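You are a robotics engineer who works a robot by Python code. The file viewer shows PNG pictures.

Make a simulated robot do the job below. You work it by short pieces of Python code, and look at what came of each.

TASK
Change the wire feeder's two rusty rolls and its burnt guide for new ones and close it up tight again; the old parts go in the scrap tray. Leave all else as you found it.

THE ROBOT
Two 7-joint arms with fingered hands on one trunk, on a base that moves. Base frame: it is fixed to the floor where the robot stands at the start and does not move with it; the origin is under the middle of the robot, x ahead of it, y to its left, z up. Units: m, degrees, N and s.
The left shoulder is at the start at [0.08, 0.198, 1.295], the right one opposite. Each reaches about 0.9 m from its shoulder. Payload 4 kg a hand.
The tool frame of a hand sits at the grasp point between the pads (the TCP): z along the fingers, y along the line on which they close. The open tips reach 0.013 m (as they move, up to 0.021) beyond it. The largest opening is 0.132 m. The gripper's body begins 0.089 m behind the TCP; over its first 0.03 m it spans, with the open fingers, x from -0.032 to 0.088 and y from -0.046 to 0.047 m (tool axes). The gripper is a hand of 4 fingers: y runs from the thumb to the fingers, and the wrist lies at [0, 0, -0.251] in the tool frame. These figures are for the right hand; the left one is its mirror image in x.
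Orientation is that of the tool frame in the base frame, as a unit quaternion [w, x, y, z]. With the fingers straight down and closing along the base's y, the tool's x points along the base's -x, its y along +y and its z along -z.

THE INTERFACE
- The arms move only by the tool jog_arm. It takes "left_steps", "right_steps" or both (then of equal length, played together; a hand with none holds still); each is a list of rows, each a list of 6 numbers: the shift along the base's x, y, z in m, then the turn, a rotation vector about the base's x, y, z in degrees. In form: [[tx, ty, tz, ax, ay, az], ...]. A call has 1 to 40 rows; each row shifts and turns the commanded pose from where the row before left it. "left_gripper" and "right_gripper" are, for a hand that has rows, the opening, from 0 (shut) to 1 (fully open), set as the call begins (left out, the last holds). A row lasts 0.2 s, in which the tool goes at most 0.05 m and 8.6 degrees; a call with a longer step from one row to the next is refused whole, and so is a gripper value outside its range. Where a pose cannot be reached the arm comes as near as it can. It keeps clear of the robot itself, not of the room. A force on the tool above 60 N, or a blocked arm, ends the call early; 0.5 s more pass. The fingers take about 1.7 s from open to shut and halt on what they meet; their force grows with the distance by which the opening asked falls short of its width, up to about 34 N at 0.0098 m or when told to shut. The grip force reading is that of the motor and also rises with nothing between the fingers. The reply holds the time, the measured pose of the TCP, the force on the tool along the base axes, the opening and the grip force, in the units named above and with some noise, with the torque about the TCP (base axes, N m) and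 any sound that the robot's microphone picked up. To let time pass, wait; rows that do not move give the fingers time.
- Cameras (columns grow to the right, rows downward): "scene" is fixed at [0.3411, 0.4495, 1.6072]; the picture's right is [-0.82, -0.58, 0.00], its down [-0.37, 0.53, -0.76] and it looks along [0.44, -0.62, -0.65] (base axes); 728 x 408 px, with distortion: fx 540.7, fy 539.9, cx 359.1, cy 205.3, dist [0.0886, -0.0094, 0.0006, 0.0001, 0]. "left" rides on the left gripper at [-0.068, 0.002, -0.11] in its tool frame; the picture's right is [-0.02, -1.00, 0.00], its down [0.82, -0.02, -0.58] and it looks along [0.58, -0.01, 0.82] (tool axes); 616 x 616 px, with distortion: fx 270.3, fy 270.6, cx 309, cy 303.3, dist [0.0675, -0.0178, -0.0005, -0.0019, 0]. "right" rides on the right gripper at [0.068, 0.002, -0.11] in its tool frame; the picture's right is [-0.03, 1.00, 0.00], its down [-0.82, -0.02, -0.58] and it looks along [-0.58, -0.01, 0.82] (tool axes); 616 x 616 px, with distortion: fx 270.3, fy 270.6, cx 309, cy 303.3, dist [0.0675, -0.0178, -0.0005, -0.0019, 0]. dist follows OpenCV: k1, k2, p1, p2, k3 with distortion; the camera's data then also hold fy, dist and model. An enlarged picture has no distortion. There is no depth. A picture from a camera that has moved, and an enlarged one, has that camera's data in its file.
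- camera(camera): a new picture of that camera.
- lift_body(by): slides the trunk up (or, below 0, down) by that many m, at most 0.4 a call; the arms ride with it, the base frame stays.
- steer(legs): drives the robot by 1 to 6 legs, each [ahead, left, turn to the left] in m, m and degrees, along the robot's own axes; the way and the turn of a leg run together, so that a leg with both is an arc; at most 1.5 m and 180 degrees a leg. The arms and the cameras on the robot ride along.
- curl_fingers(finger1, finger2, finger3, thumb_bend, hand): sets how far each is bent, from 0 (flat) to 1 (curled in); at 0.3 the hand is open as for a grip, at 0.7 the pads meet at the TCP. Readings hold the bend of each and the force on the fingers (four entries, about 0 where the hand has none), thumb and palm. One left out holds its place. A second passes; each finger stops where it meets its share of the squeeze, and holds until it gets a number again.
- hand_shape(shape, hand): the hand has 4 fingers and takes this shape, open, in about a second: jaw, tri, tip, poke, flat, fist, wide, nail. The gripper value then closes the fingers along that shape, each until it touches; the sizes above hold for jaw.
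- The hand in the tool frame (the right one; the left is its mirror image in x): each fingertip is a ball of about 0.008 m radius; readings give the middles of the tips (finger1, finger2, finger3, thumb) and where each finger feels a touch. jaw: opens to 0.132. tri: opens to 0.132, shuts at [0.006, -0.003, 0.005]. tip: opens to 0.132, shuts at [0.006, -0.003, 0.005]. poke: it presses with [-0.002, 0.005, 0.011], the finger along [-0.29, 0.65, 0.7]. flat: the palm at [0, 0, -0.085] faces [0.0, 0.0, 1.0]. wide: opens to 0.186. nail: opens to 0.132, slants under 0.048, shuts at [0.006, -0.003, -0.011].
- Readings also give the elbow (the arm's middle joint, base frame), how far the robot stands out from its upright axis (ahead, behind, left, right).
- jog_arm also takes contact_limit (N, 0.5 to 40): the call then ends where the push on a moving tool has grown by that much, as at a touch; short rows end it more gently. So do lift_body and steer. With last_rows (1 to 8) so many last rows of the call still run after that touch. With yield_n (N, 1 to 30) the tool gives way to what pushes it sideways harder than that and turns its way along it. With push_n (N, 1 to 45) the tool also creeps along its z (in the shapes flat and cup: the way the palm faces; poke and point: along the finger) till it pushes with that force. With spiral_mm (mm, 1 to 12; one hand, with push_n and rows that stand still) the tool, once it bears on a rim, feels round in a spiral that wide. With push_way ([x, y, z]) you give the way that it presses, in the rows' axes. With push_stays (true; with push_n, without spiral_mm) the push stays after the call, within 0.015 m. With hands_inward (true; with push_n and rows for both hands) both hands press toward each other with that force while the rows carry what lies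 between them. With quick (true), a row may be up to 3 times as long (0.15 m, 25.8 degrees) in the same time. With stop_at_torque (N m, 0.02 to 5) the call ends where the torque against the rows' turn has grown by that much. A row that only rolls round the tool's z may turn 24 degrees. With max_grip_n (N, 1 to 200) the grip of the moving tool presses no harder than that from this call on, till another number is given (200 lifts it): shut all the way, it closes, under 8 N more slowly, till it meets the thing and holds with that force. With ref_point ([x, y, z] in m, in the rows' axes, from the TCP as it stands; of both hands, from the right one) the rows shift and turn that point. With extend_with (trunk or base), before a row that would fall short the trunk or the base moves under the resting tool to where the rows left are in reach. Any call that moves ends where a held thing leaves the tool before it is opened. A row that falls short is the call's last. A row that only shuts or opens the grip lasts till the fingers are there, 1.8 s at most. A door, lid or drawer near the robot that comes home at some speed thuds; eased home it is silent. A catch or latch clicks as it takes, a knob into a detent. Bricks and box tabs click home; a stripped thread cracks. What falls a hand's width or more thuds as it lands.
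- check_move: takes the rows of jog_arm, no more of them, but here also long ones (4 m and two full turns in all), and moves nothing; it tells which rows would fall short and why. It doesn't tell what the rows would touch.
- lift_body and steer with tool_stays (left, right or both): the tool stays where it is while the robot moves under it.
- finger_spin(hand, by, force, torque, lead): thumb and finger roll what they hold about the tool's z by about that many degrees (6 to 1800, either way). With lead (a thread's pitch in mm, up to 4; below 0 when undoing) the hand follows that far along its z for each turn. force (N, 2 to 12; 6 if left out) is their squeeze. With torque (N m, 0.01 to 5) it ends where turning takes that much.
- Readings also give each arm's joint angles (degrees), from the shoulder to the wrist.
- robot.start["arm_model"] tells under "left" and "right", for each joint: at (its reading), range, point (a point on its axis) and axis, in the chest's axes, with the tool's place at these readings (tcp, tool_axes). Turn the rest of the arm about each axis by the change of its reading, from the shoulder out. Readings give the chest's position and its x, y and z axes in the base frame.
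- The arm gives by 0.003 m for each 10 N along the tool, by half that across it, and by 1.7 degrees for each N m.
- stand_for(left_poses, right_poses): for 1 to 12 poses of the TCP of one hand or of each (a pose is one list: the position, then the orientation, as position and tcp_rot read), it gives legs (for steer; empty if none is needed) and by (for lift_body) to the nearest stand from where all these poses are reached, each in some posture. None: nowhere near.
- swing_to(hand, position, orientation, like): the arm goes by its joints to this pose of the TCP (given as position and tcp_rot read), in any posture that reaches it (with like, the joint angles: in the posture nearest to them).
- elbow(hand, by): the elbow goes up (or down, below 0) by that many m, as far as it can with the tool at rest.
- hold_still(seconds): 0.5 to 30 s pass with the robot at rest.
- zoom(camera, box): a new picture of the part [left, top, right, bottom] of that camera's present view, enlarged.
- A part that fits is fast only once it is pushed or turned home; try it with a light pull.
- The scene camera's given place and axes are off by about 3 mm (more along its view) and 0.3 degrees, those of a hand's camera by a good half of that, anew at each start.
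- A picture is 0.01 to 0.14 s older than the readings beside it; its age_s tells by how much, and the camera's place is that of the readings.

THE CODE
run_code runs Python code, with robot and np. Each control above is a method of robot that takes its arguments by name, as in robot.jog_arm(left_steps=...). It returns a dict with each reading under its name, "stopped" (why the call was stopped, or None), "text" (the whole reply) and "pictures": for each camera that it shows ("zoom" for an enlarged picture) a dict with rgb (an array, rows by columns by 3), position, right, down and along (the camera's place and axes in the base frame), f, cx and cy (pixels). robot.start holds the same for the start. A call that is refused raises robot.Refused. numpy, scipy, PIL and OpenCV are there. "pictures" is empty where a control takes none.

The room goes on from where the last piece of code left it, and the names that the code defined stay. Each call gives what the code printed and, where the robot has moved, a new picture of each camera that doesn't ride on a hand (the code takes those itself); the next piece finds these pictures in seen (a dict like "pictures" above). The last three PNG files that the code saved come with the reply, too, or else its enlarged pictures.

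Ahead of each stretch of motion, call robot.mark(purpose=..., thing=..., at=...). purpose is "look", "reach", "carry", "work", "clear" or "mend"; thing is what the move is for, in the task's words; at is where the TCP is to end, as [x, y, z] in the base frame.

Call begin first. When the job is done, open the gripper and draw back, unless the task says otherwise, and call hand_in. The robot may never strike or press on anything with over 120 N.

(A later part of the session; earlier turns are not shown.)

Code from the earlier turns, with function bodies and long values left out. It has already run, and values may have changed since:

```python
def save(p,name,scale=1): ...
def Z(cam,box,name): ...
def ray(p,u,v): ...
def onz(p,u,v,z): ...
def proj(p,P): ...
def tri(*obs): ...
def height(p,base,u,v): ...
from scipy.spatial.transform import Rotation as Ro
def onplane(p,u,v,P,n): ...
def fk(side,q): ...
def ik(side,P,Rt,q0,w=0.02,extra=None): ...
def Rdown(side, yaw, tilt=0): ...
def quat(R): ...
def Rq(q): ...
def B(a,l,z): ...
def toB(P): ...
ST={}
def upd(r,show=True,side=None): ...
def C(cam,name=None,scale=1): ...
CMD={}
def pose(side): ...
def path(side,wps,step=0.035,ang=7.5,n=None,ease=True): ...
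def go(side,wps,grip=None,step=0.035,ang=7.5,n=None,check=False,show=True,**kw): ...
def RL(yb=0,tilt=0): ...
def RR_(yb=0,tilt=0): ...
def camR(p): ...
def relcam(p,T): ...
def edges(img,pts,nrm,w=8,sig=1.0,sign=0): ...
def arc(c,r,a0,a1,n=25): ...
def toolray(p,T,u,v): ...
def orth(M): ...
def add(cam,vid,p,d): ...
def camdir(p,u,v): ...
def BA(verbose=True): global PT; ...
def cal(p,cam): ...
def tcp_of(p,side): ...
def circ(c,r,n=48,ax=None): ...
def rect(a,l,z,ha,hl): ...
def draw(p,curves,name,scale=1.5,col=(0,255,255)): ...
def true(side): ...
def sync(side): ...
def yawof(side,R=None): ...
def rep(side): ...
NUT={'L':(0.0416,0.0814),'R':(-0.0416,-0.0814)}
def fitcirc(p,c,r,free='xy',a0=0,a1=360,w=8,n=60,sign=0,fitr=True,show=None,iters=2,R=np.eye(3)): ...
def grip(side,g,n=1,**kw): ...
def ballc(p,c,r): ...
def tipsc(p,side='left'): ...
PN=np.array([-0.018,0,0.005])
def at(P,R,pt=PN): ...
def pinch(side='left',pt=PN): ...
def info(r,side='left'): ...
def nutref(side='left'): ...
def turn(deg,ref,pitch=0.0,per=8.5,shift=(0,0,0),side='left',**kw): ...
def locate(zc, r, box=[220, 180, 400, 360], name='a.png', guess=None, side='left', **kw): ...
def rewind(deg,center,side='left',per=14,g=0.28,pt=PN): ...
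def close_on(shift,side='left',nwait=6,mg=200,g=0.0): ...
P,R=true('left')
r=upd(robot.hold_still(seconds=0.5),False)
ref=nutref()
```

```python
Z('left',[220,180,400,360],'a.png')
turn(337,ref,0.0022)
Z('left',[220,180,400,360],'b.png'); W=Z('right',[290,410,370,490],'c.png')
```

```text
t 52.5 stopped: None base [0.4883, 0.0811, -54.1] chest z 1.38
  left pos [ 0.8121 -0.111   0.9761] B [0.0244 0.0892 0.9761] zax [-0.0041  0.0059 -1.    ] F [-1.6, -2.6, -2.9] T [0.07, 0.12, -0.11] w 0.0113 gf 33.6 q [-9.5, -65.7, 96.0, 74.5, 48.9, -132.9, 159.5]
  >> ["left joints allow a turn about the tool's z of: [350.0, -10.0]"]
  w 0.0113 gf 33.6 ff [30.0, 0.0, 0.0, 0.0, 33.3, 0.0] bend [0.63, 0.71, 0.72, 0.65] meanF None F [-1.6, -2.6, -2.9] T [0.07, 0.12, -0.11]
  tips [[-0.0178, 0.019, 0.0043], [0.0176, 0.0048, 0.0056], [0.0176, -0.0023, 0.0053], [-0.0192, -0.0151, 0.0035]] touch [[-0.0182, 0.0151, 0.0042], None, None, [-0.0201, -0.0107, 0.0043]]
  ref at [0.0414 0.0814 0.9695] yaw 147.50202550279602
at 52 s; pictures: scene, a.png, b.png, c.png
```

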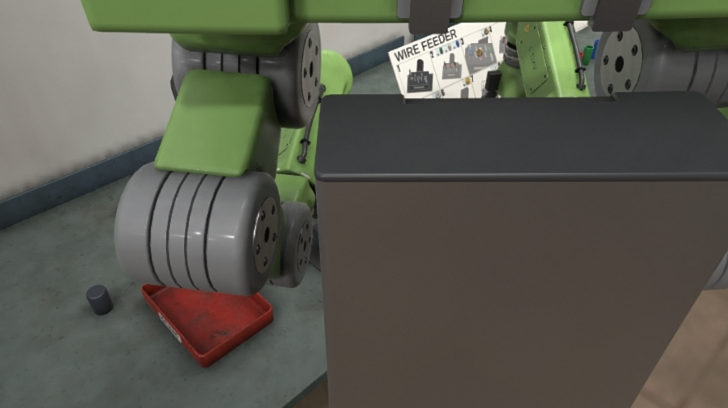

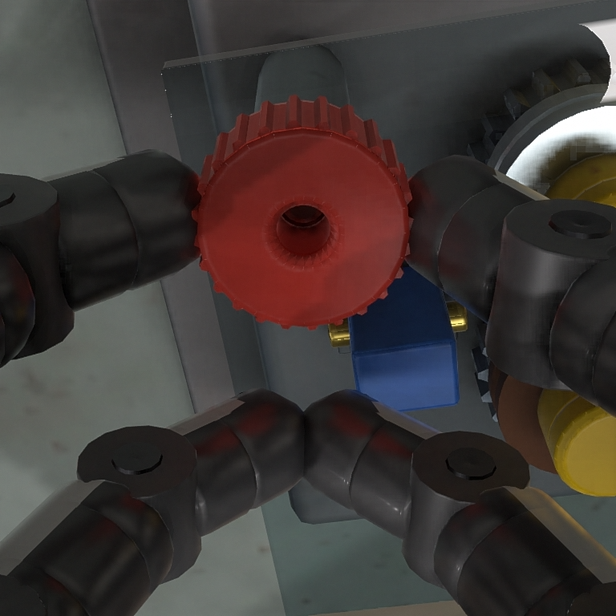

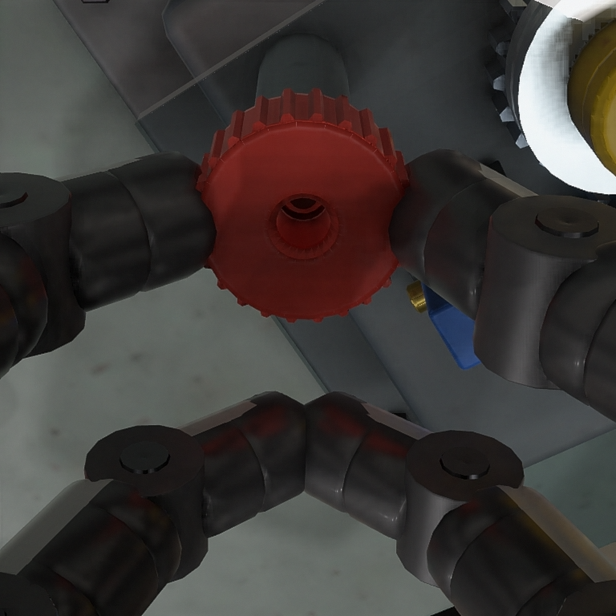

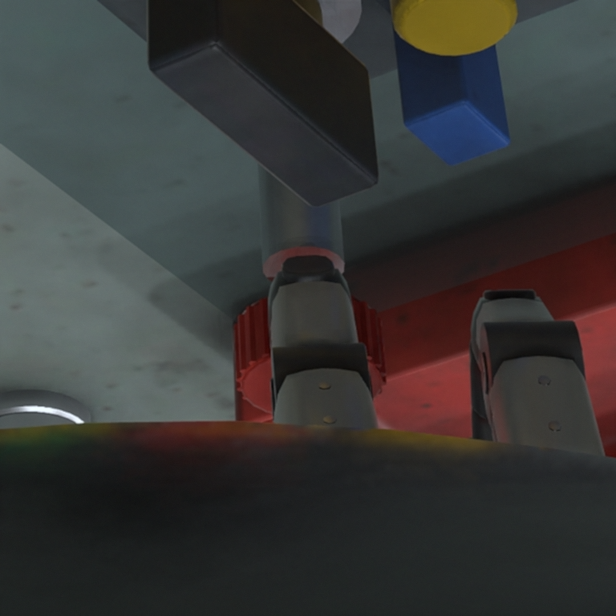

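```python
def rewind(deg,pt,shift=(0,0,0),side='left',per=14,g=0.29):
    R=Rq(ST[side+'_tcp_rot']); n=int(np.ceil(abs(deg)/per))+1; sh=np.array(shift,float)
    w=np.ones(n); w[0]=w[-1]=0.5; w/=w.sum()
    rows=[[0]*6]*3+[[*map(float,sh*k),0,0,float(deg*k)] for k in w]+[[0]*6]
    r=upd(robot.jog_arm(**{side+'_steps':rows,side+'_gripper':g},ref_point=list(map(float,R@pt)),quick=True),True,side); sync(side)
    P,R=CMD[side]; print('  pinch at',toB(P+R@PN),'yaw',yawof(side,R)); return r
rewind(-337,ref,shift=(0,0,-0.0007))
c,V=locate(0.9742,0.0128)
close_on((0,0,0),nwait=9)
ref=nutref(); print(ref)
turn(337,ref,0.0020)
Z('left',[220,180,400,360],'b.png'); W=Z('right',[290,410,370,490],'c.png')
```

```text
t 60.4 stopped: None base [0.4883, 0.0811, -54.1] chest z 1.4053
  left pos [ 0.8117 -0.1161  0.977 ] B [0.0249 0.0841 0.977 ] zax [-0.0056  0.003  -1.    ] F [0.0, -0.3, -0.3] T [-0.02, 0.02, -0.01] w 0.0389 gf 0.0 q [-10.4, -39.9, 59.2, 96.5, 67.4, -156.5, -158.4]
  pinch at [0.0419 0.0792 0.9724] yaw 170.20193513998373
  circle B [0.0408 0.08   0.9742] tool [-0.0169  0.0006  0.0032] r 0.0128 res 0.00029
t 63.1 stopped: None base [0.4883, 0.0811, -54.1] chest z 1.4052
  left pos [ 0.8101 -0.1171  0.977 ] B [0.0235 0.0829 0.977 ] zax [-0.0052  0.005  -1.    ] F [-1.3, -1.0, -0.1] T [-0.02, 0.06, -0.07] w 0.0143 gf 33.7 q [-10.4, -39.8, 59.0, 96.5, 67.3, -156.3, -158.5]
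  w 0.0143 gf 33.7 ff [30.7, 0.1, 0.0, 0.1, 32.6, 0.0] bend [0.64, 0.72, 0.72, 0.64] meanF [-0.17, -0.57, -0.01] F [-1.3, -1.0, -0.1] T [-0.02, 0.06, -0.07]
  tips [[-0.0184, 0.0197, 0.0033], [0.0177, 0.0042, 0.0026], [0.0185, -0.003, 0.0034], [-0.0191, -0.015, 0.0045]] touch [[-0.0176, 0.014, 0.0037], None, None, [-0.0185, -0.0117, 0.0042]]
[-0.018   0.0023  0.005 ]
t 71.7 stopped: None base [0.4883, 0.0811, -54.1] chest z 1.3775
  left pos [ 0.8156 -0.111   0.9787] B [0.0278 0.0899 0.9787] zax [ 0.0019 -0.0007 -1.    ] F [2.1, -3.6, -1.1] T [-0.01, 0.0, -0.07] w 0.0137 gf 34.0 q [-9.4, -64.3, 94.8, 76.0, 50.4, -135.2, 161.3]
  >> ["left joints allow a turn about the tool's z of: [350.0, -10.0]"]
  w 0.0137 gf 34.0 ff [31.9, 0.0, 0.1, 0.0, 33.5, 0.0] bend [0.64, 0.72, 0.72, 0.64] meanF None F [2.1, -3.6, -1.1] T [-0.01, 0.0, -0.07]
  tips [[-0.0184, 0.0197, 0.0033], [0.0177, 0.0042, 0.0026], [0.0185, -0.003, 0.0034], [-0.0191, -0.015, 0.0045]] touch [[-0.018, 0.0151, 0.0036], None, None, [-0.0184, -0.0115, 0.0037]]
  ref at [0.0438 0.0789 0.9725] yaw 147.83766449850987
at 72 s; pictures: scene, a.png, b.png, c.png
```

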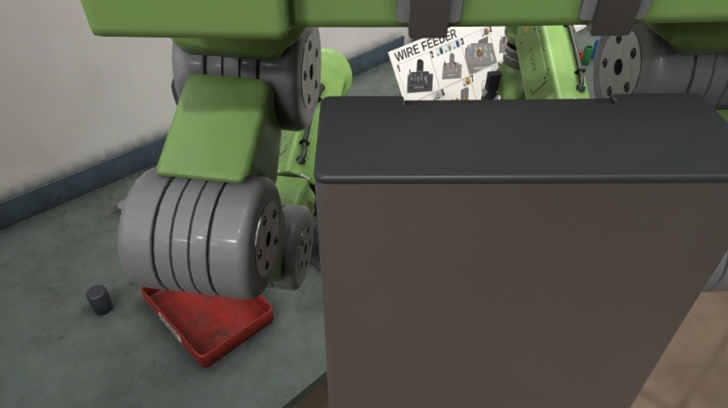

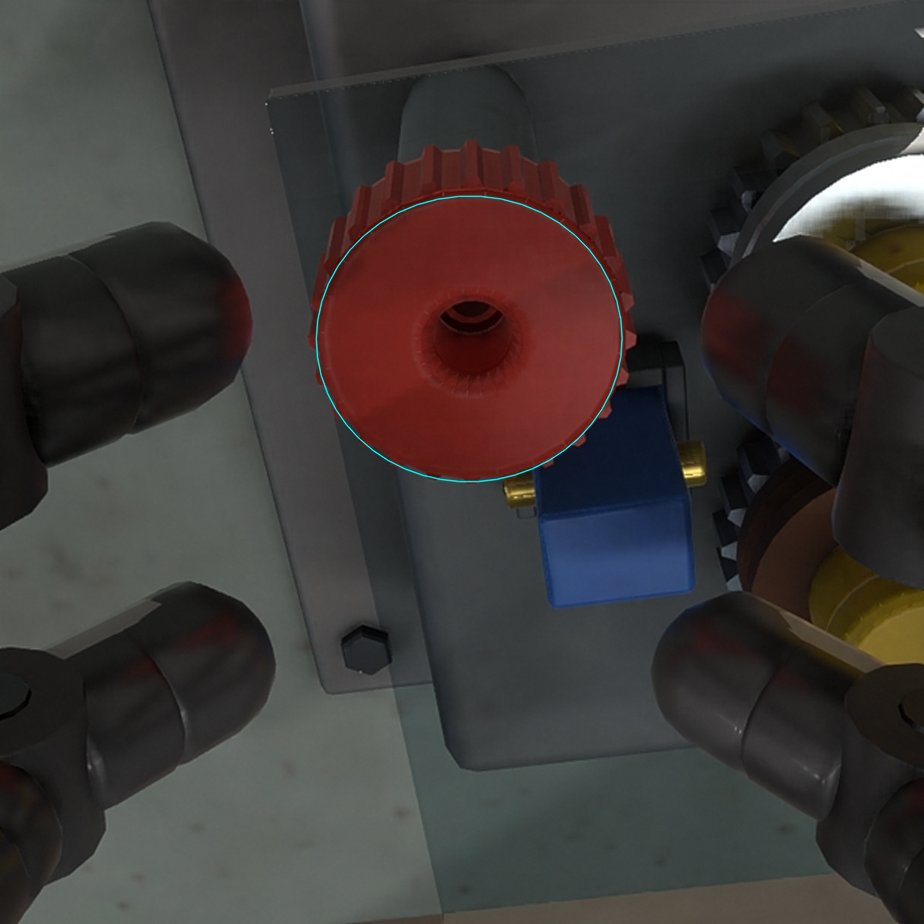

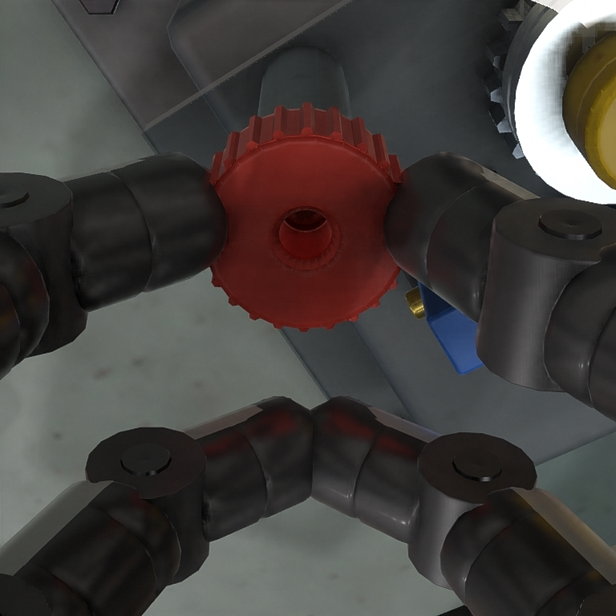

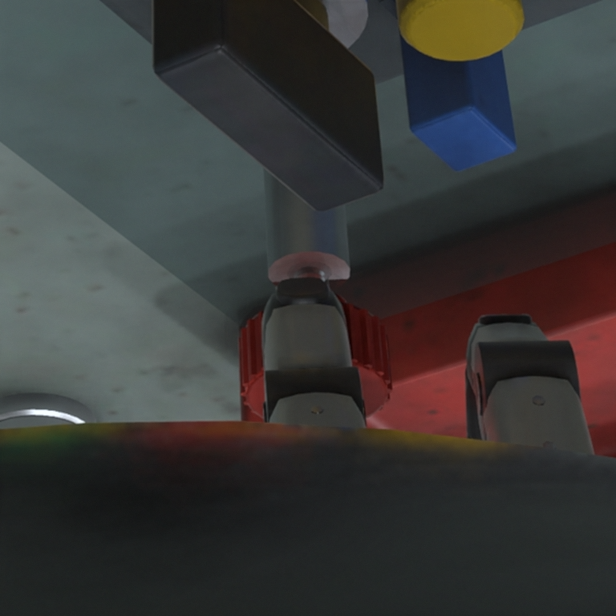

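```python
def nudge(d,side='left',n=1,tail=0,**kw):
    rows=[[*map(float,np.array(d)/n),0,0,0] for _ in range(n)]+[[0]*6]*tail
    r=upd(robot.jog_arm(**{side+'_steps':rows},**kw),True,side)
    extra=[l for l in r['text'].split('\n') if not l.startswith(('left_','right_','time','trunk','robot x','stands','chest'))]
    if extra: print('  >>',extra)
    if r['stopped'] or kw.get('push_n') or kw.get('yield_n'): sync(side)
    else: CMD[side]=(CMD[side][0]+np.array(d),CMD[side][1])
    return r
r=nudge((-0.001,0.0015,0.008),n=4,contact_limit=4); info(r)
Z('left',[220,180,400,360],'b.png'); W=Z('right',[290,410,370,490],'c.png')
```

```text
t 72.7 stopped: stopped in row 3 (left hand): the force on the tool changed by as much as was asked; the commanded pose now lies on the row's line, as far along as the tool got base [0.4883, 0.0811, -54.1] chest z 1.3771
  left pos [ 0.8159 -0.1109  0.9789] B [0.0281 0.09   0.9789] zax [ 0.0007  0.0019 -1.    ] F [1.7, -2.8, 0.5] T [0.0, 0.02, -0.06] w 0.0138 gf 33.9 q [-9.4, -64.3, 95.0, 75.7, 50.5, -135.3, 161.2]
  >> ["left joints allow a turn about the tool's z of: [350.0, -10.0]", "stopped in row 3 (left hand): the force on the tool changed by as much as was asked; the commanded pose now lies on the row's line, as far along as the tool got"]
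  w 0.0138 gf 33.9 ff [31.8, 0.0, 0.1, 0.1, 32.8, 0.0] bend [0.64, 0.72, 0.72, 0.64] meanF None F [1.7, -2.8, 0.5] T [0.0, 0.02, -0.06]
  tips [[-0.0184, 0.0197, 0.0033], [0.0177, 0.0042, 0.0026], [0.0185, -0.003, 0.0034], [-0.0191, -0.015, 0.0045]] touch [[-0.0179, 0.0138, 0.0041], None, None, [-0.0177, -0.0126, 0.0038]]
at 73 s; pictures: scene, b.png, c.png
```

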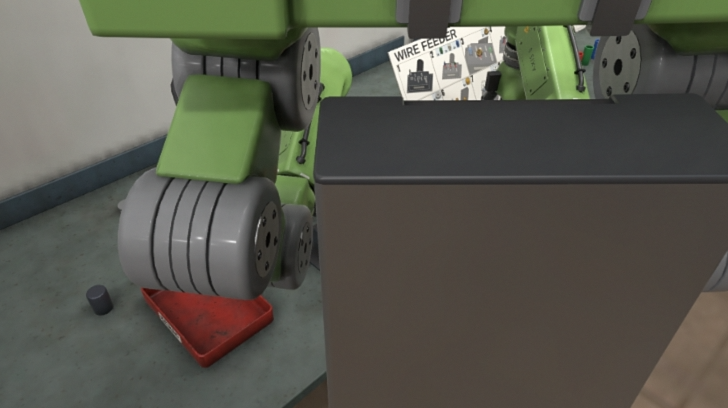

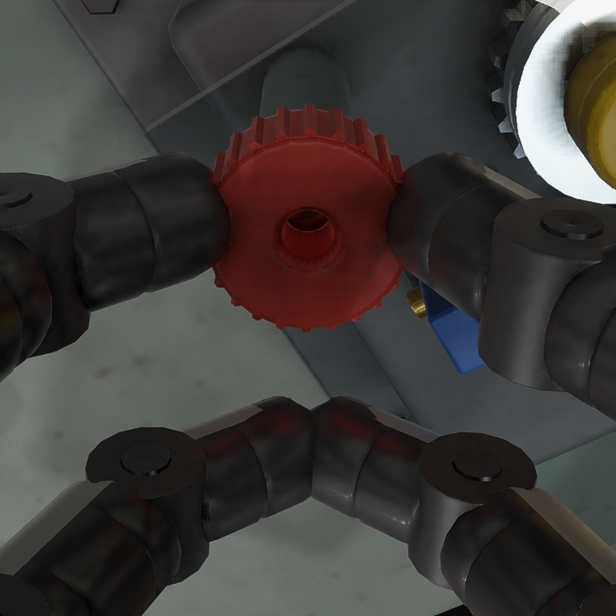

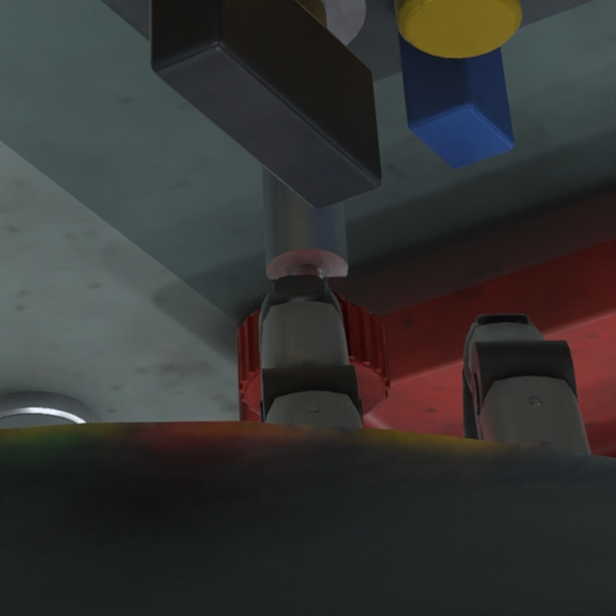

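```python
R=Rq(ST['left_tcp_rot'])
rows=[[0.0008,-0.0013,0,0,0,0],[0,0,0,0,0,0]]+[[0,0,0.0015,0,0,1.5]]*5
r=upd(robot.jog_arm(left_steps=rows,ref_point=list(map(float,R@ref)),contact_limit=6),True,'left'); info(r); sync('left')
Z('left',[220,180,400,360],'b.png'); W=Z('right',[290,410,370,490],'c.png')
```

```text
t 74.4 stopped: stopped in row 6 (left hand): the force on the tool changed by as much as was asked; the commanded pose now lies on the row's line, as far along as the tool got base [0.4883, 0.0811, -54.1] chest z 1.3773
  left pos [ 0.8152 -0.1128  0.9787] B [0.0278 0.088  0.9787] zax [-0.0095 -0.003  -1.    ] F [0.8, -4.7, -0.3] T [-0.02, 0.05, -0.01] w 0.0132 gf 34.2 q [-8.9, -62.1, 92.4, 77.5, 52.9, -138.0, 166.5]
  w 0.0132 gf 34.2 ff [30.4, 0.1, 0.0, 0.0, 33.4, 0.0] bend [0.64, 0.72, 0.72, 0.64] meanF None F [0.8, -4.7, -0.3] T [-0.02, 0.05, -0.01]
  tips [[-0.018, 0.018, 0.0043], [0.0177, 0.0042, 0.0026], [0.0185, -0.003, 0.0034], [-0.0178, -0.016, 0.0051]] touch [[-0.018, 0.0143, 0.0033], None, None, [-0.018, -0.0118, 0.0049]]
at 74 s; pictures: scene, b.png, c.png
```

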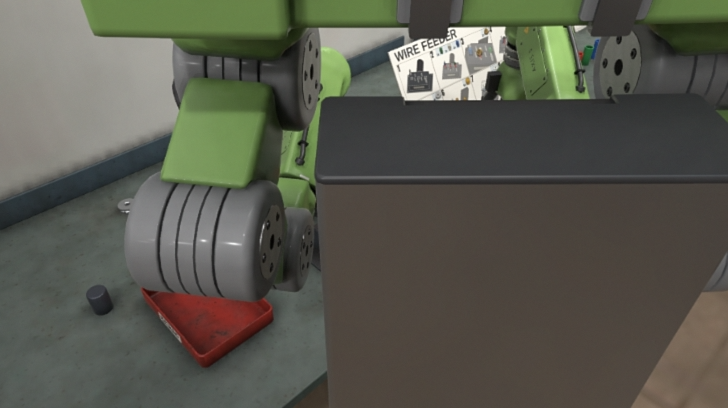

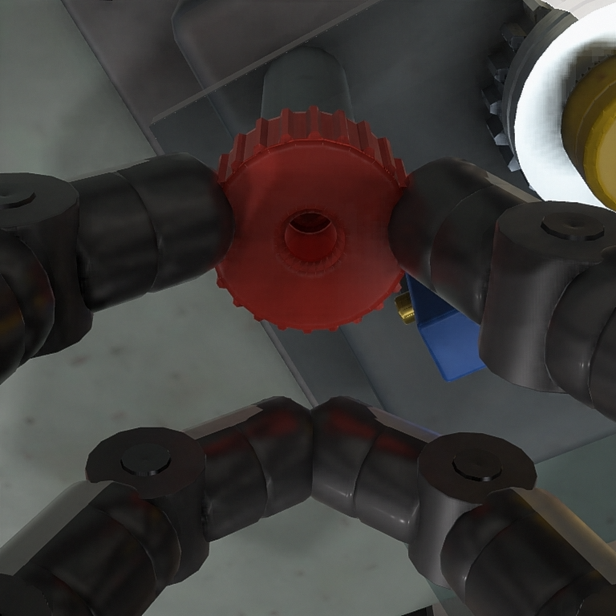

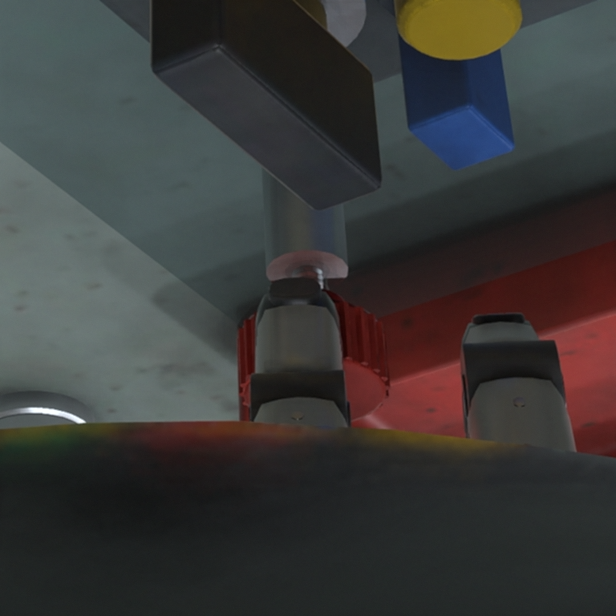

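```python
P,R=true('left'); tgt=B(0.0414,0.0808,0.9705)
sh=tgt-(P+R@PN); print(sh)
rewind(-343,PN,shift=sh)
c,V=locate(0.9755,0.0128)
W=Z('right',[290,410,370,490],'c.png')
```

```text
[-0.0014  0.0014 -0.0008]
t 82.1 stopped: None base [0.4883, 0.0811, -54.1] chest z 1.4031
  left pos [ 0.8102 -0.1123  0.9796] B [0.0228 0.0876 0.9796] zax [-0.002   0.0004 -1.    ] F [1.0, 0.1, 0.5] T [0.02, 0.02, -0.01] w 0.0394 gf 0.0 q [-10.2, -40.6, 59.2, 97.8, 68.7, -157.7, -158.6]
  pinch at [0.0397 0.0831 0.9745] yaw 169.18915756413247
  circle B [0.0404 0.0812 0.9755] tool [-0.0191 -0.0017  0.004 ] r 0.0129 res 0.00026
at 82 s; pictures: scene, a.png, c.png
```

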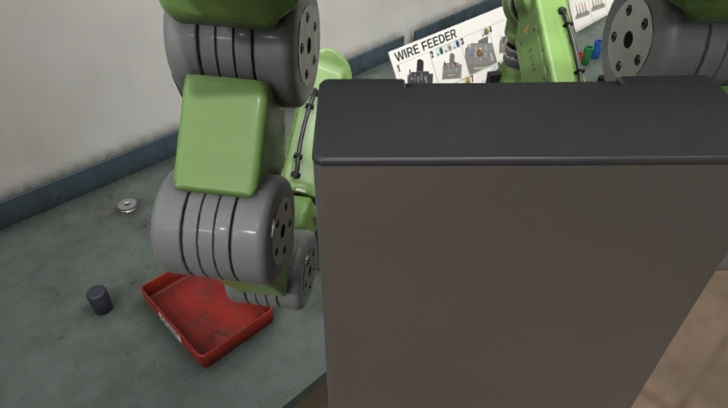

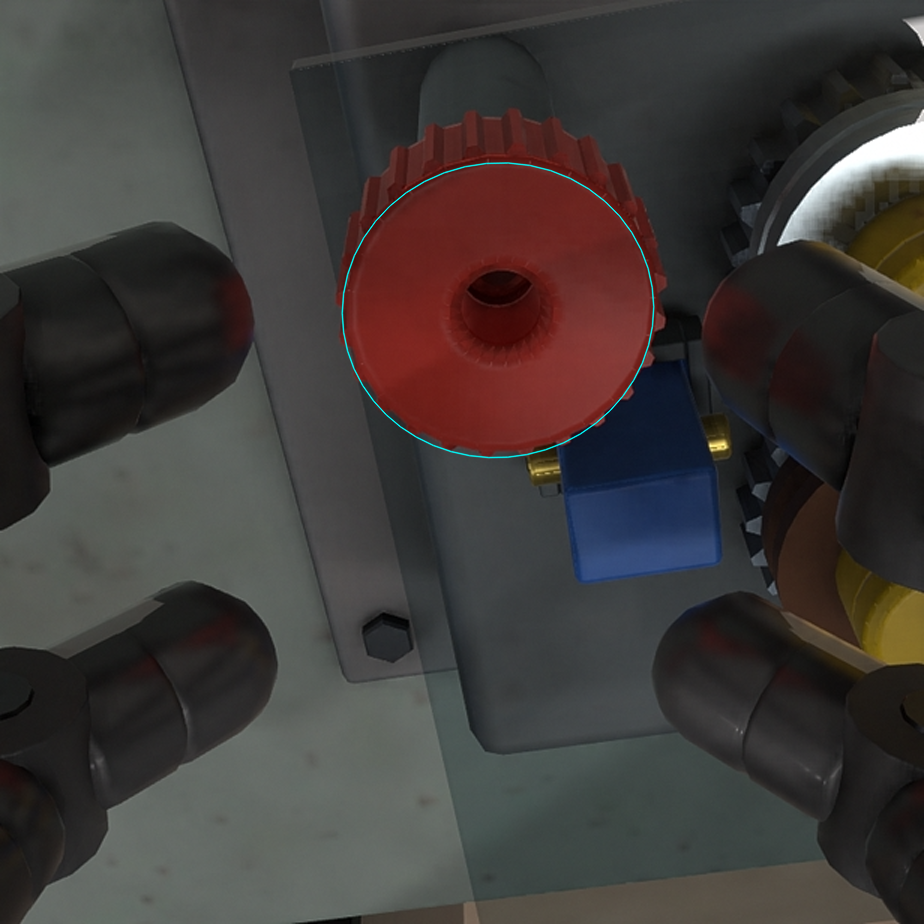

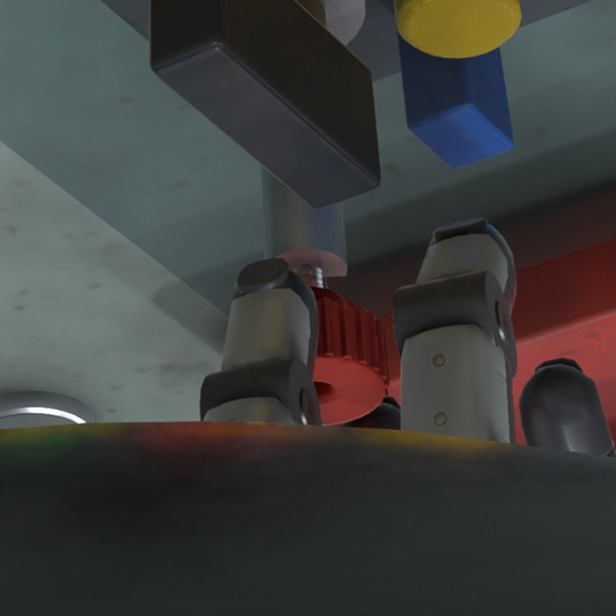

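```python
R=Rq(ST['left_tcp_rot'])
nudge(R@np.array([-0.0003,-0.001,0.003]))
close_on((0,0,0),nwait=9)
ref=nutref(); print(ref)
Z('left',[220,180,400,360],'a.png')
r=turn(170,ref,0.0,push_n=3,push_way=[0,0,1])
Z('left',[220,180,400,360],'b.png'); W=Z('right',[290,410,370,490],'c.png')
```

```text
t 82.8 stopped: None base [0.4883, 0.0811, -54.1] chest z 1.4031
  left pos [ 0.8093 -0.1137  0.9768] B [0.0221 0.0861 0.9768] zax [-0.002   0.0004 -1.    ] F [-0.3, 0.3, -0.4] T [-0.02, 0.0, -0.01] w 0.0394 gf 0.0 q [-10.3, -39.9, 58.2, 97.8, 68.2, -157.2, -158.9]
  >> ["left joints allow a turn about the tool's z of: [20.0, -350.0]"]
t 85.5 stopped: None base [0.4883, 0.0811, -54.1] chest z 1.403
  left pos [ 0.8087 -0.1123  0.9768] B [0.0213 0.0873 0.9768] zax [-0.0036  0.0027 -1.    ] F [-2.6, 0.7, 0.0] T [0.04, -0.01, 0.04] w 0.0172 gf 33.3 q [-10.4, -39.8, 58.0, 97.8, 68.1, -157.0, -158.9]
  w 0.0172 gf 33.3 ff [30.5, 0.0, 0.0, 0.0, 30.1, 0.1] bend [0.65, 0.72, 0.72, 0.62] meanF [-0.61, 0.5, 0.14] F [-2.6, 0.7, 0.0] T [0.04, -0.01, 0.04]
  tips [[-0.0178, 0.0169, 0.0035], [0.0192, 0.0048, 0.0034], [0.0183, -0.0051, 0.0042], [-0.0185, -0.0183, 0.0041]] touch [[-0.0194, 0.0119, 0.004], None, None, [-0.019, -0.0145, 0.0044]]
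[-0.018  -0.0007  0.005 ]
t 90.0 stopped: None base [0.4884, 0.0811, -54.1] chest z 1.4035
  left pos [ 0.8458 -0.1333  0.9775] B [0.0616 0.0735 0.9775] zax [ 0.0066 -0.006  -1.    ] F [8.3, -6.6, -3.7] T [-0.17, -0.18, -0.05] w 0.0169 gf 34.4 q [-6.4, -54.7, 91.3, 67.2, 46.4, -129.4, -14.1]
  >> ["left joints allow a turn about the tool's z of: [180.0, -180.0]"]
  w 0.0169 gf 34.4 ff [31.8, 0.0, 0.0, 0.0, 30.4, 0.0] bend [0.65, 0.72, 0.72, 0.62] meanF None F [8.3, -6.6, -3.7] T [-0.17, -0.18, -0.05]
  tips [[-0.0178, 0.0161, 0.0039], [0.0192, 0.0048, 0.0034], [0.0183, -0.0051, 0.0042], [-0.0185, -0.0183, 0.0041]] touch [[-0.0187, 0.0125, 0.0033], None, None, [-0.0179, -0.0139, 0.0036]]
  ref at [0.0432 0.0809 0.9714] yaw -20.534331319057628
at 90 s; pictures: scene, a.png, b.png, c.png
```

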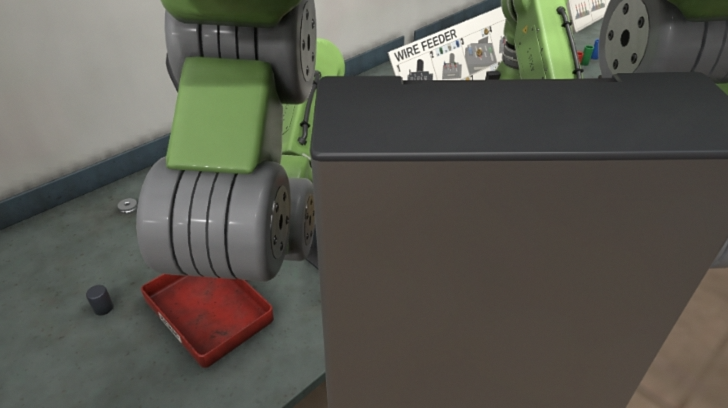

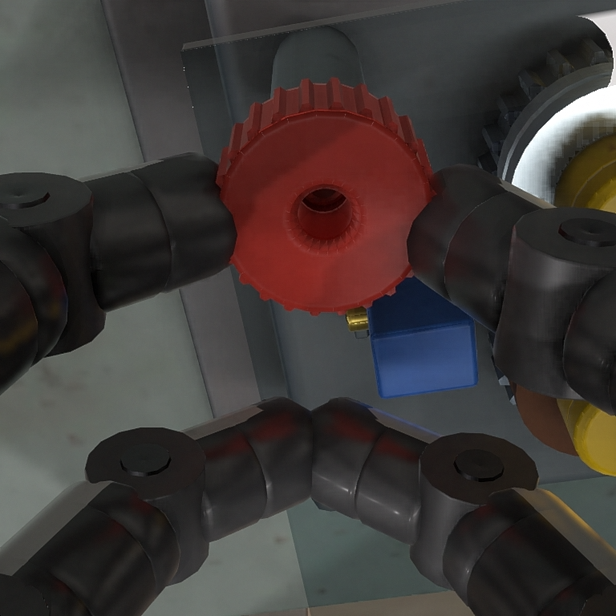

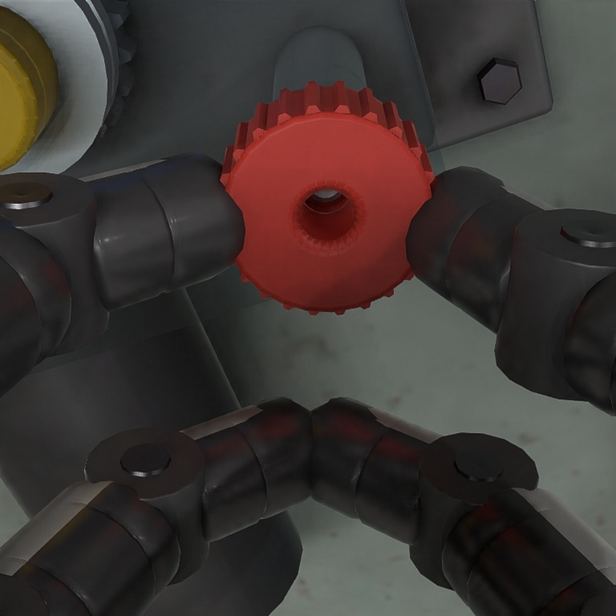

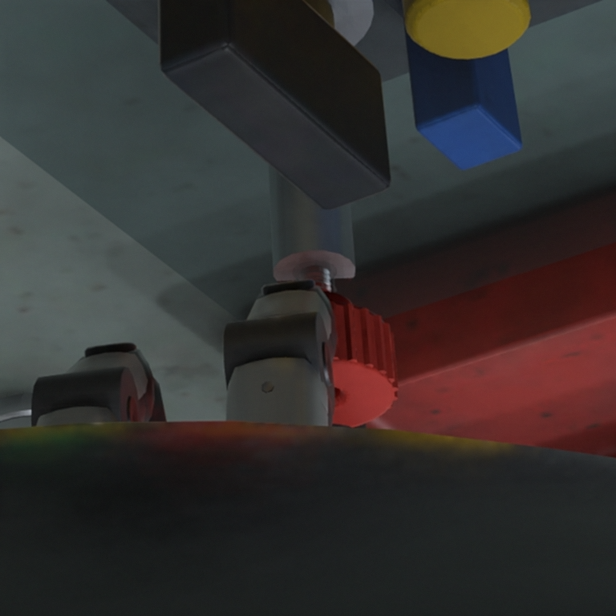

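```python
r=nudge((0.0024,-0.0018,0),tail=4,push_n=3,push_way=[0,0,1]); info(r)
Z('left',[220,180,400,360],'b.png'); W=Z('right',[290,410,370,490],'c.png')
```

```text
t 91.5 stopped: None base [0.4883, 0.0811, -54.1] chest z 1.4031
  left pos [ 0.845  -0.1345  0.9773] B [0.0611 0.0722 0.9773] zax [ 0.0052 -0.0035 -1.    ] F [4.5, -2.9, -3.0] T [-0.11, -0.14, -0.03] w 0.0169 gf 34.1 q [-6.3, -54.0, 91.2, 66.4, 46.5, -129.6, -14.1]
  >> ["left joints allow a turn about the tool's z of: [180.0, -180.0]"]
  w 0.0169 gf 34.1 ff [30.3, 0.1, 0.0, 0.0, 30.6, 0.0] bend [0.66, 0.72, 0.72, 0.62] meanF [4.63, -3.39, -2.92] F [4.5, -2.9, -3.0] T [-0.11, -0.14, -0.03]
  tips [[-0.0178, 0.0161, 0.0039], [0.0192, 0.0048, 0.0034], [0.0183, -0.0051, 0.0042], [-0.0185, -0.0183, 0.0041]] touch [[-0.0192, 0.0119, 0.004], None, None, [-0.0195, -0.0145, 0.004]]
at 92 s; pictures: scene, b.png, c.png
```

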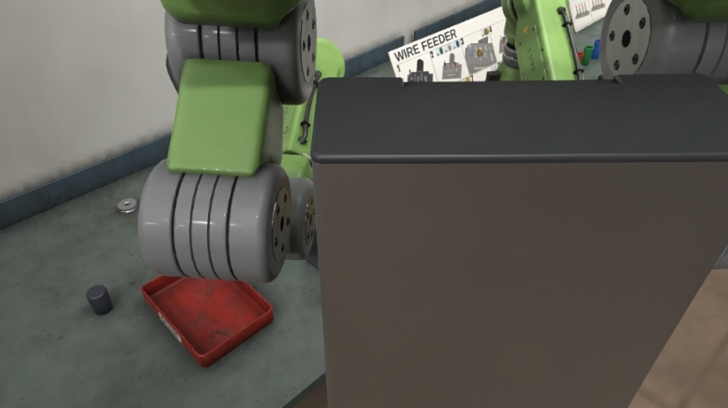

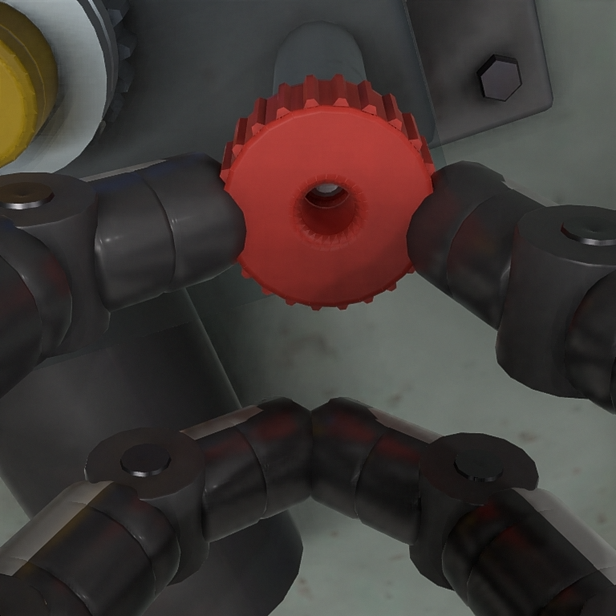

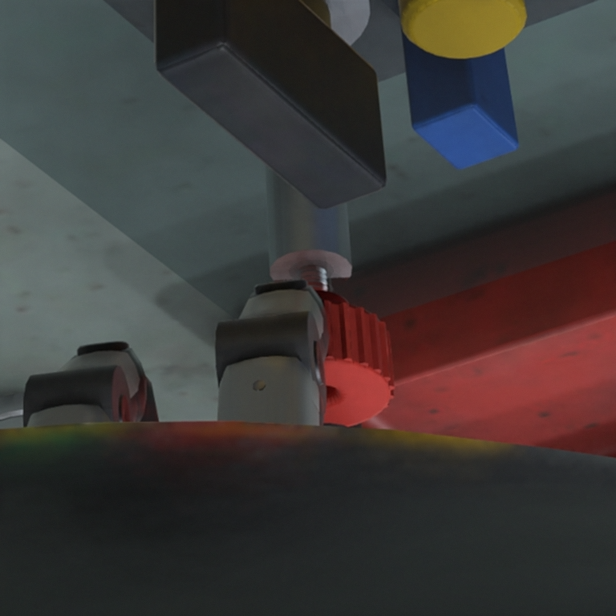

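```python
ref=np.array([-0.0202,-0.001,0.005])
R=Rq(ST['left_tcp_rot'])
rows=[[0.002,-0.0015,0,0,0,8.5]]+[[0,0,0,0,0,8.5]]*19
r=upd(robot.jog_arm(left_steps=rows,ref_point=list(map(float,R@ref)),push_n=3,push_way=[0,0,1]),True,'left'); info(r); sync('left'); print(toB(pinch()))
Z('left',[220,180,400,360],'b.png'); W=Z('right',[290,410,370,490],'c.png')
```

```text
t 96.0 stopped: None base [0.4883, 0.0811, -54.1] chest z 1.4031
  left pos [ 0.8114 -0.1057  0.9777] B [0.0227 0.0943 0.9777] zax [-0.0054  0.0084 -0.9999] F [-2.9, 3.9, -4.1] T [0.06, 0.06, -0.05] w 0.0169 gf 33.9 q [-9.1, -66.5, 96.1, 71.1, 44.7, -126.2, 156.6]
  w 0.0169 gf 33.9 ff [30.9, 0.0, 0.0, 0.1, 30.6, 0.0] bend [0.66, 0.72, 0.72, 0.62] meanF None F [-2.9, 3.9, -4.1] T [0.06, 0.06, -0.05]
  tips [[-0.0178, 0.0161, 0.0039], [0.0192, 0.0048, 0.0034], [0.0183, -0.0051, 0.0042], [-0.0185, -0.0183, 0.0041]] touch [[-0.0191, 0.0119, 0.0036], None, None, [-0.0191, -0.0136, 0.0038]]
[0.0385 0.0839 0.9722]
at 96 s; pictures: scene, b.png, c.png
```

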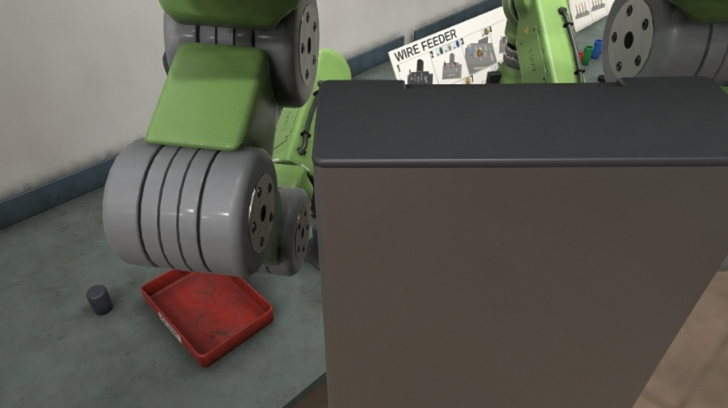

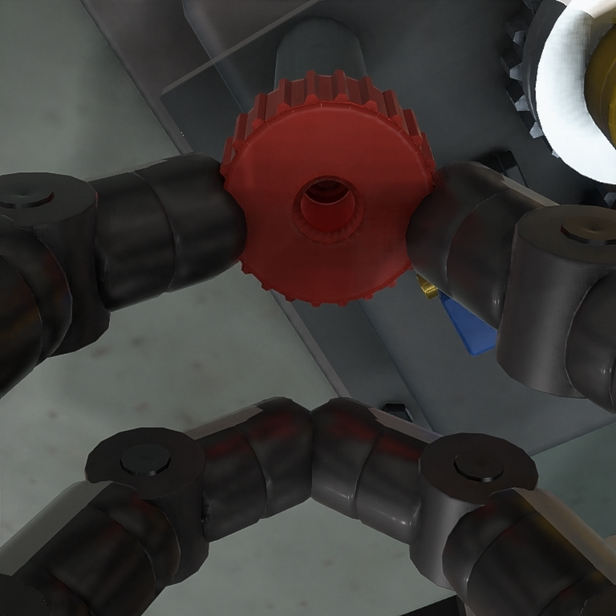

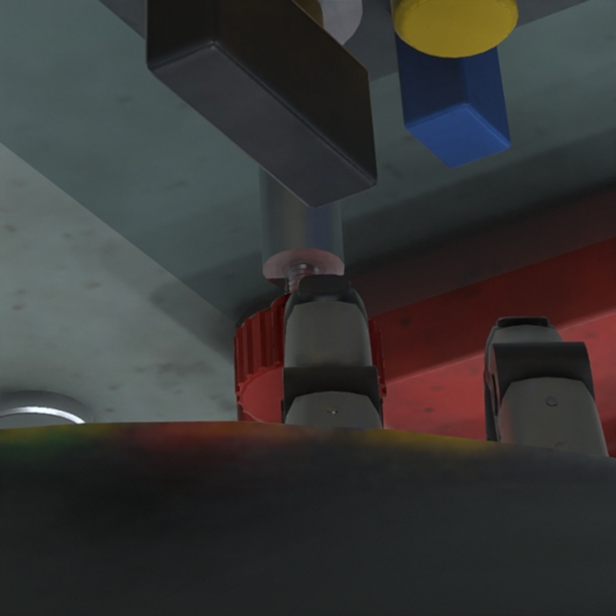

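```python
def est(side='left'):
    P,R=true(side); P2,R2_=pose(side)
    return (P+P2)/2, Ro.from_matrix([R,R2_]).mean().as_matrix()
def stroke(key,zpinch,ztop,back=-340,fwd=340,sh0=None,pull=3):
    P,R=est(); ctr=B(*NUT[key],zpinch)
    F=np.array(ST['left_ft_force'])
    sh=(ctr-(P+R@PN)+F*np.array([0.0002,0.0002,0.0003])) if sh0 is None else sh0
    rewind(back,PN,shift=sh)
    c,V=locate(ztop,0.0128); P,R=tcp_of(V,'left'); t=R.T@(c-P)
    P,R=est(); t2=R.T@(ctr-P); print('  by readings',t2)
    d=np.array([(t[0]+t2[0])/2+0.018,t[1],t2[2]-0.005]); print('  corr',d)
    close_on(R@d,nwait=9)
    c,V=locate(ztop,0.0128); P,R=tcp_of(V,'left'); t=R.T@(c-P)
    ref=nutref(); ref[0]=np.clip((t[0]+(est()[1].T@(ctr-est()[0]))[0])/2,-0.02,-0.016); print('  ref',ref)
    r=turn(fwd,ref,0.0,push_n=pull,push_way=[0,0,1])
    return r
NUT={'L':(0.0414,0.0812),'R':(-0.0415,-0.0814)}
stroke('L',0.9705,0.9765)
Z('left',[220,180,400,360],'b.png'); W=Z('right',[290,410,370,490],'c.png')
```

```text
t 104.3 stopped: None base [0.4883, 0.0811, -54.1] chest z 1.4099
  left pos [ 0.8137 -0.1185  0.9762] B [0.0273 0.0821 0.9762] zax [ 0.0004  0.002  -1.    ] F [0.9, -0.9, 0.0] T [-0.02, 0.01, -0.02] w 0.0394 gf 0.0 q [-10.1, -39.1, 57.6, 96.4, 65.2, -153.9, -162.4]
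  pinch at [0.0439 0.0784 0.9712] yaw 168.82208945150933
  circle B [0.0422 0.0799 0.9765] tool [-0.016   0.0012 -0.0003] r 0.0135 res 0.00031
  by readings [-0.0145  0.002   0.0057]
  corr [0.0028 0.0012 0.0007]
t 106.6 stopped: None base [0.4883, 0.0811, -54.1] chest z 1.4105
  left pos [ 0.8088 -0.1158  0.9758] B [0.022  0.0839 0.9758] zax [-0.0051  0.0051 -1.    ] F [-3.2, 1.3, -0.1] T [0.04, 0.01, -0.09] w 0.0139 gf 34.1 q [-10.5, -39.6, 57.5, 96.8, 65.0, -153.7, -162.0]
  w 0.0139 gf 34.1 ff [30.9, 0.0, 0.0, 0.0, 31.0, 0.0] bend [0.64, 0.72, 0.72, 0.63] meanF [-0.26, 0.43, 0.19] F [-3.2, 1.3, -0.1] T [0.04, 0.01, -0.09]
  tips [[-0.0178, 0.0186, 0.0038], [0.0187, 0.0057, 0.0042], [0.0187, -0.0042, 0.0042], [-0.0181, -0.0175, 0.0036]] touch [[-0.0192, 0.0139, 0.0041], None, None, [-0.0192, -0.0135, 0.0044]]
  circle B [0.0406 0.0814 0.9765] tool [-0.0188  0.0008 -0.0016] r 0.0126 res 0.00026
  ref [-0.0192  0.0005  0.005 ]
t 115.3 stopped: None base [0.4883, 0.0811, -54.1] chest z 1.41
  left pos [ 0.8118 -0.1095  0.9775] B [0.0238 0.0906 0.9775] zax [-0.0061  0.0066 -1.    ] F [-1.2, 2.5, -4.3] T [0.11, 0.12, 0.0] w 0.0138 gf 34.2 q [-9.4, -66.4, 96.0, 69.8, 43.4, -124.1, 155.6]
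  >> ["left joints allow a turn about the tool's z of: [350.0, -10.0]"]
  w 0.0138 gf 34.2 ff [31.3, 0.0, 0.0, 0.0, 31.1, 0.0] bend [0.64, 0.72, 0.72, 0.63] meanF None F [-1.2, 2.5, -4.3] T [0.11, 0.12, 0.0]
  tips [[-0.0178, 0.0186, 0.0038], [0.0187, 0.0057, 0.0042], [0.0187, -0.0042, 0.0042], [-0.0188, -0.0162, 0.0038]] touch [[-0.0191, 0.0127, 0.004], None, None, [-0.0202, -0.0128, 0.0036]]
  ref at [0.0405 0.0814 0.9722] yaw 149.2526925038988
at 115 s; pictures: scene, a.png, b.png, c.png
```

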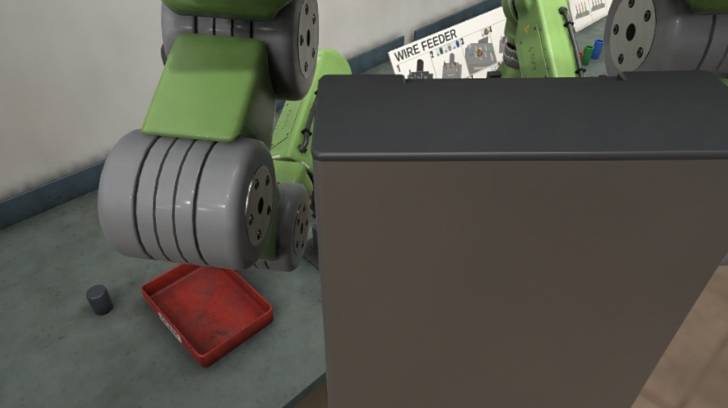

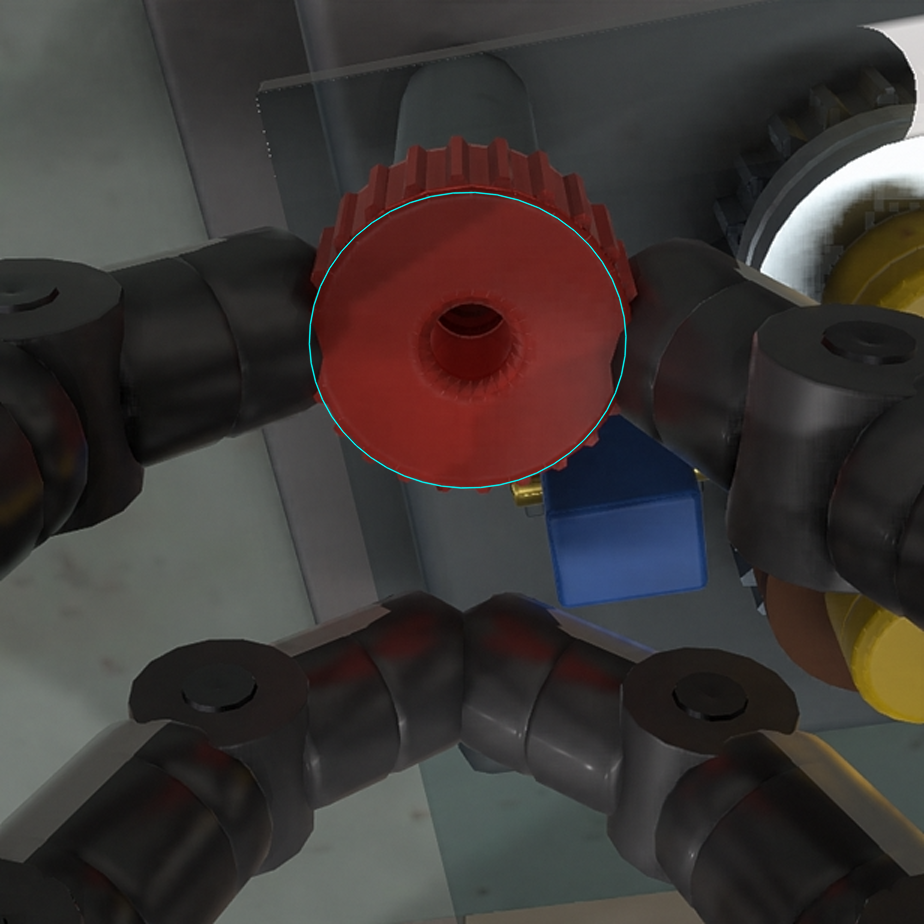

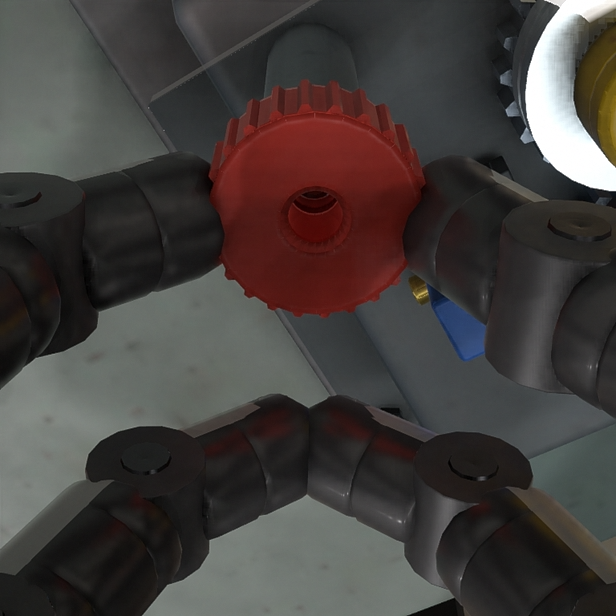

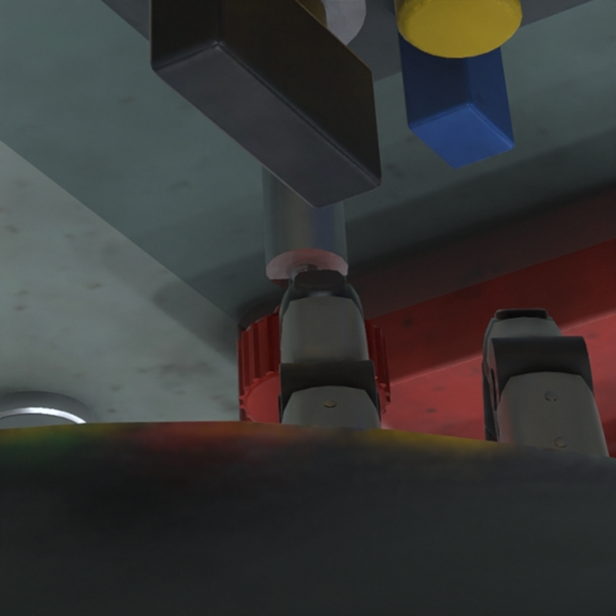

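```python
rows=[[-0.0008,0.0015,-0.001,0,0,0],[0]*6]+[[0,0,0.002,0,0,0]]*7
r=upd(robot.jog_arm(left_steps=rows,contact_limit=12),True,'left'); info(r); sync('left'); print(toB(pinch()))
Z('left',[220,180,400,360],'b.png'); W=Z('right',[290,410,370,490],'c.png')
```

```text
t 117.0 stopped: stopped in row 6 (left hand): the force on the tool changed by as much as was asked; the commanded pose now lies on the row's line, as far along as the tool got base [0.4883, 0.0811, -54.1] chest z 1.4012
  left pos [ 0.8103 -0.1077  0.9771] B [0.022  0.0921 0.9771] zax [-0.0061  0.0066 -1.    ] F [-0.1, -1.0, -6.1] T [0.07, 0.13, -0.06] w 0.0139 gf 33.4 q [-9.4, -64.5, 92.9, 74.2, 46.7, -129.3, 158.6]
  w 0.0139 gf 33.4 ff [30.4, 0.0, 0.0, 0.0, 31.8, 0.0] bend [0.65, 0.72, 0.72, 0.63] meanF None F [-0.1, -1.0, -6.1] T [0.07, 0.13, -0.06]
  tips [[-0.0181, 0.0167, 0.0039], [0.0187, 0.0057, 0.0042], [0.0187, -0.0042, 0.0042], [-0.0188, -0.0162, 0.0038]] touch [[-0.019, 0.0126, 0.0038], None, None, [-0.0194, -0.0135, 0.0041]]
[0.0407 0.0814 0.9717]
at 117 s; pictures: scene, b.png, c.png
```

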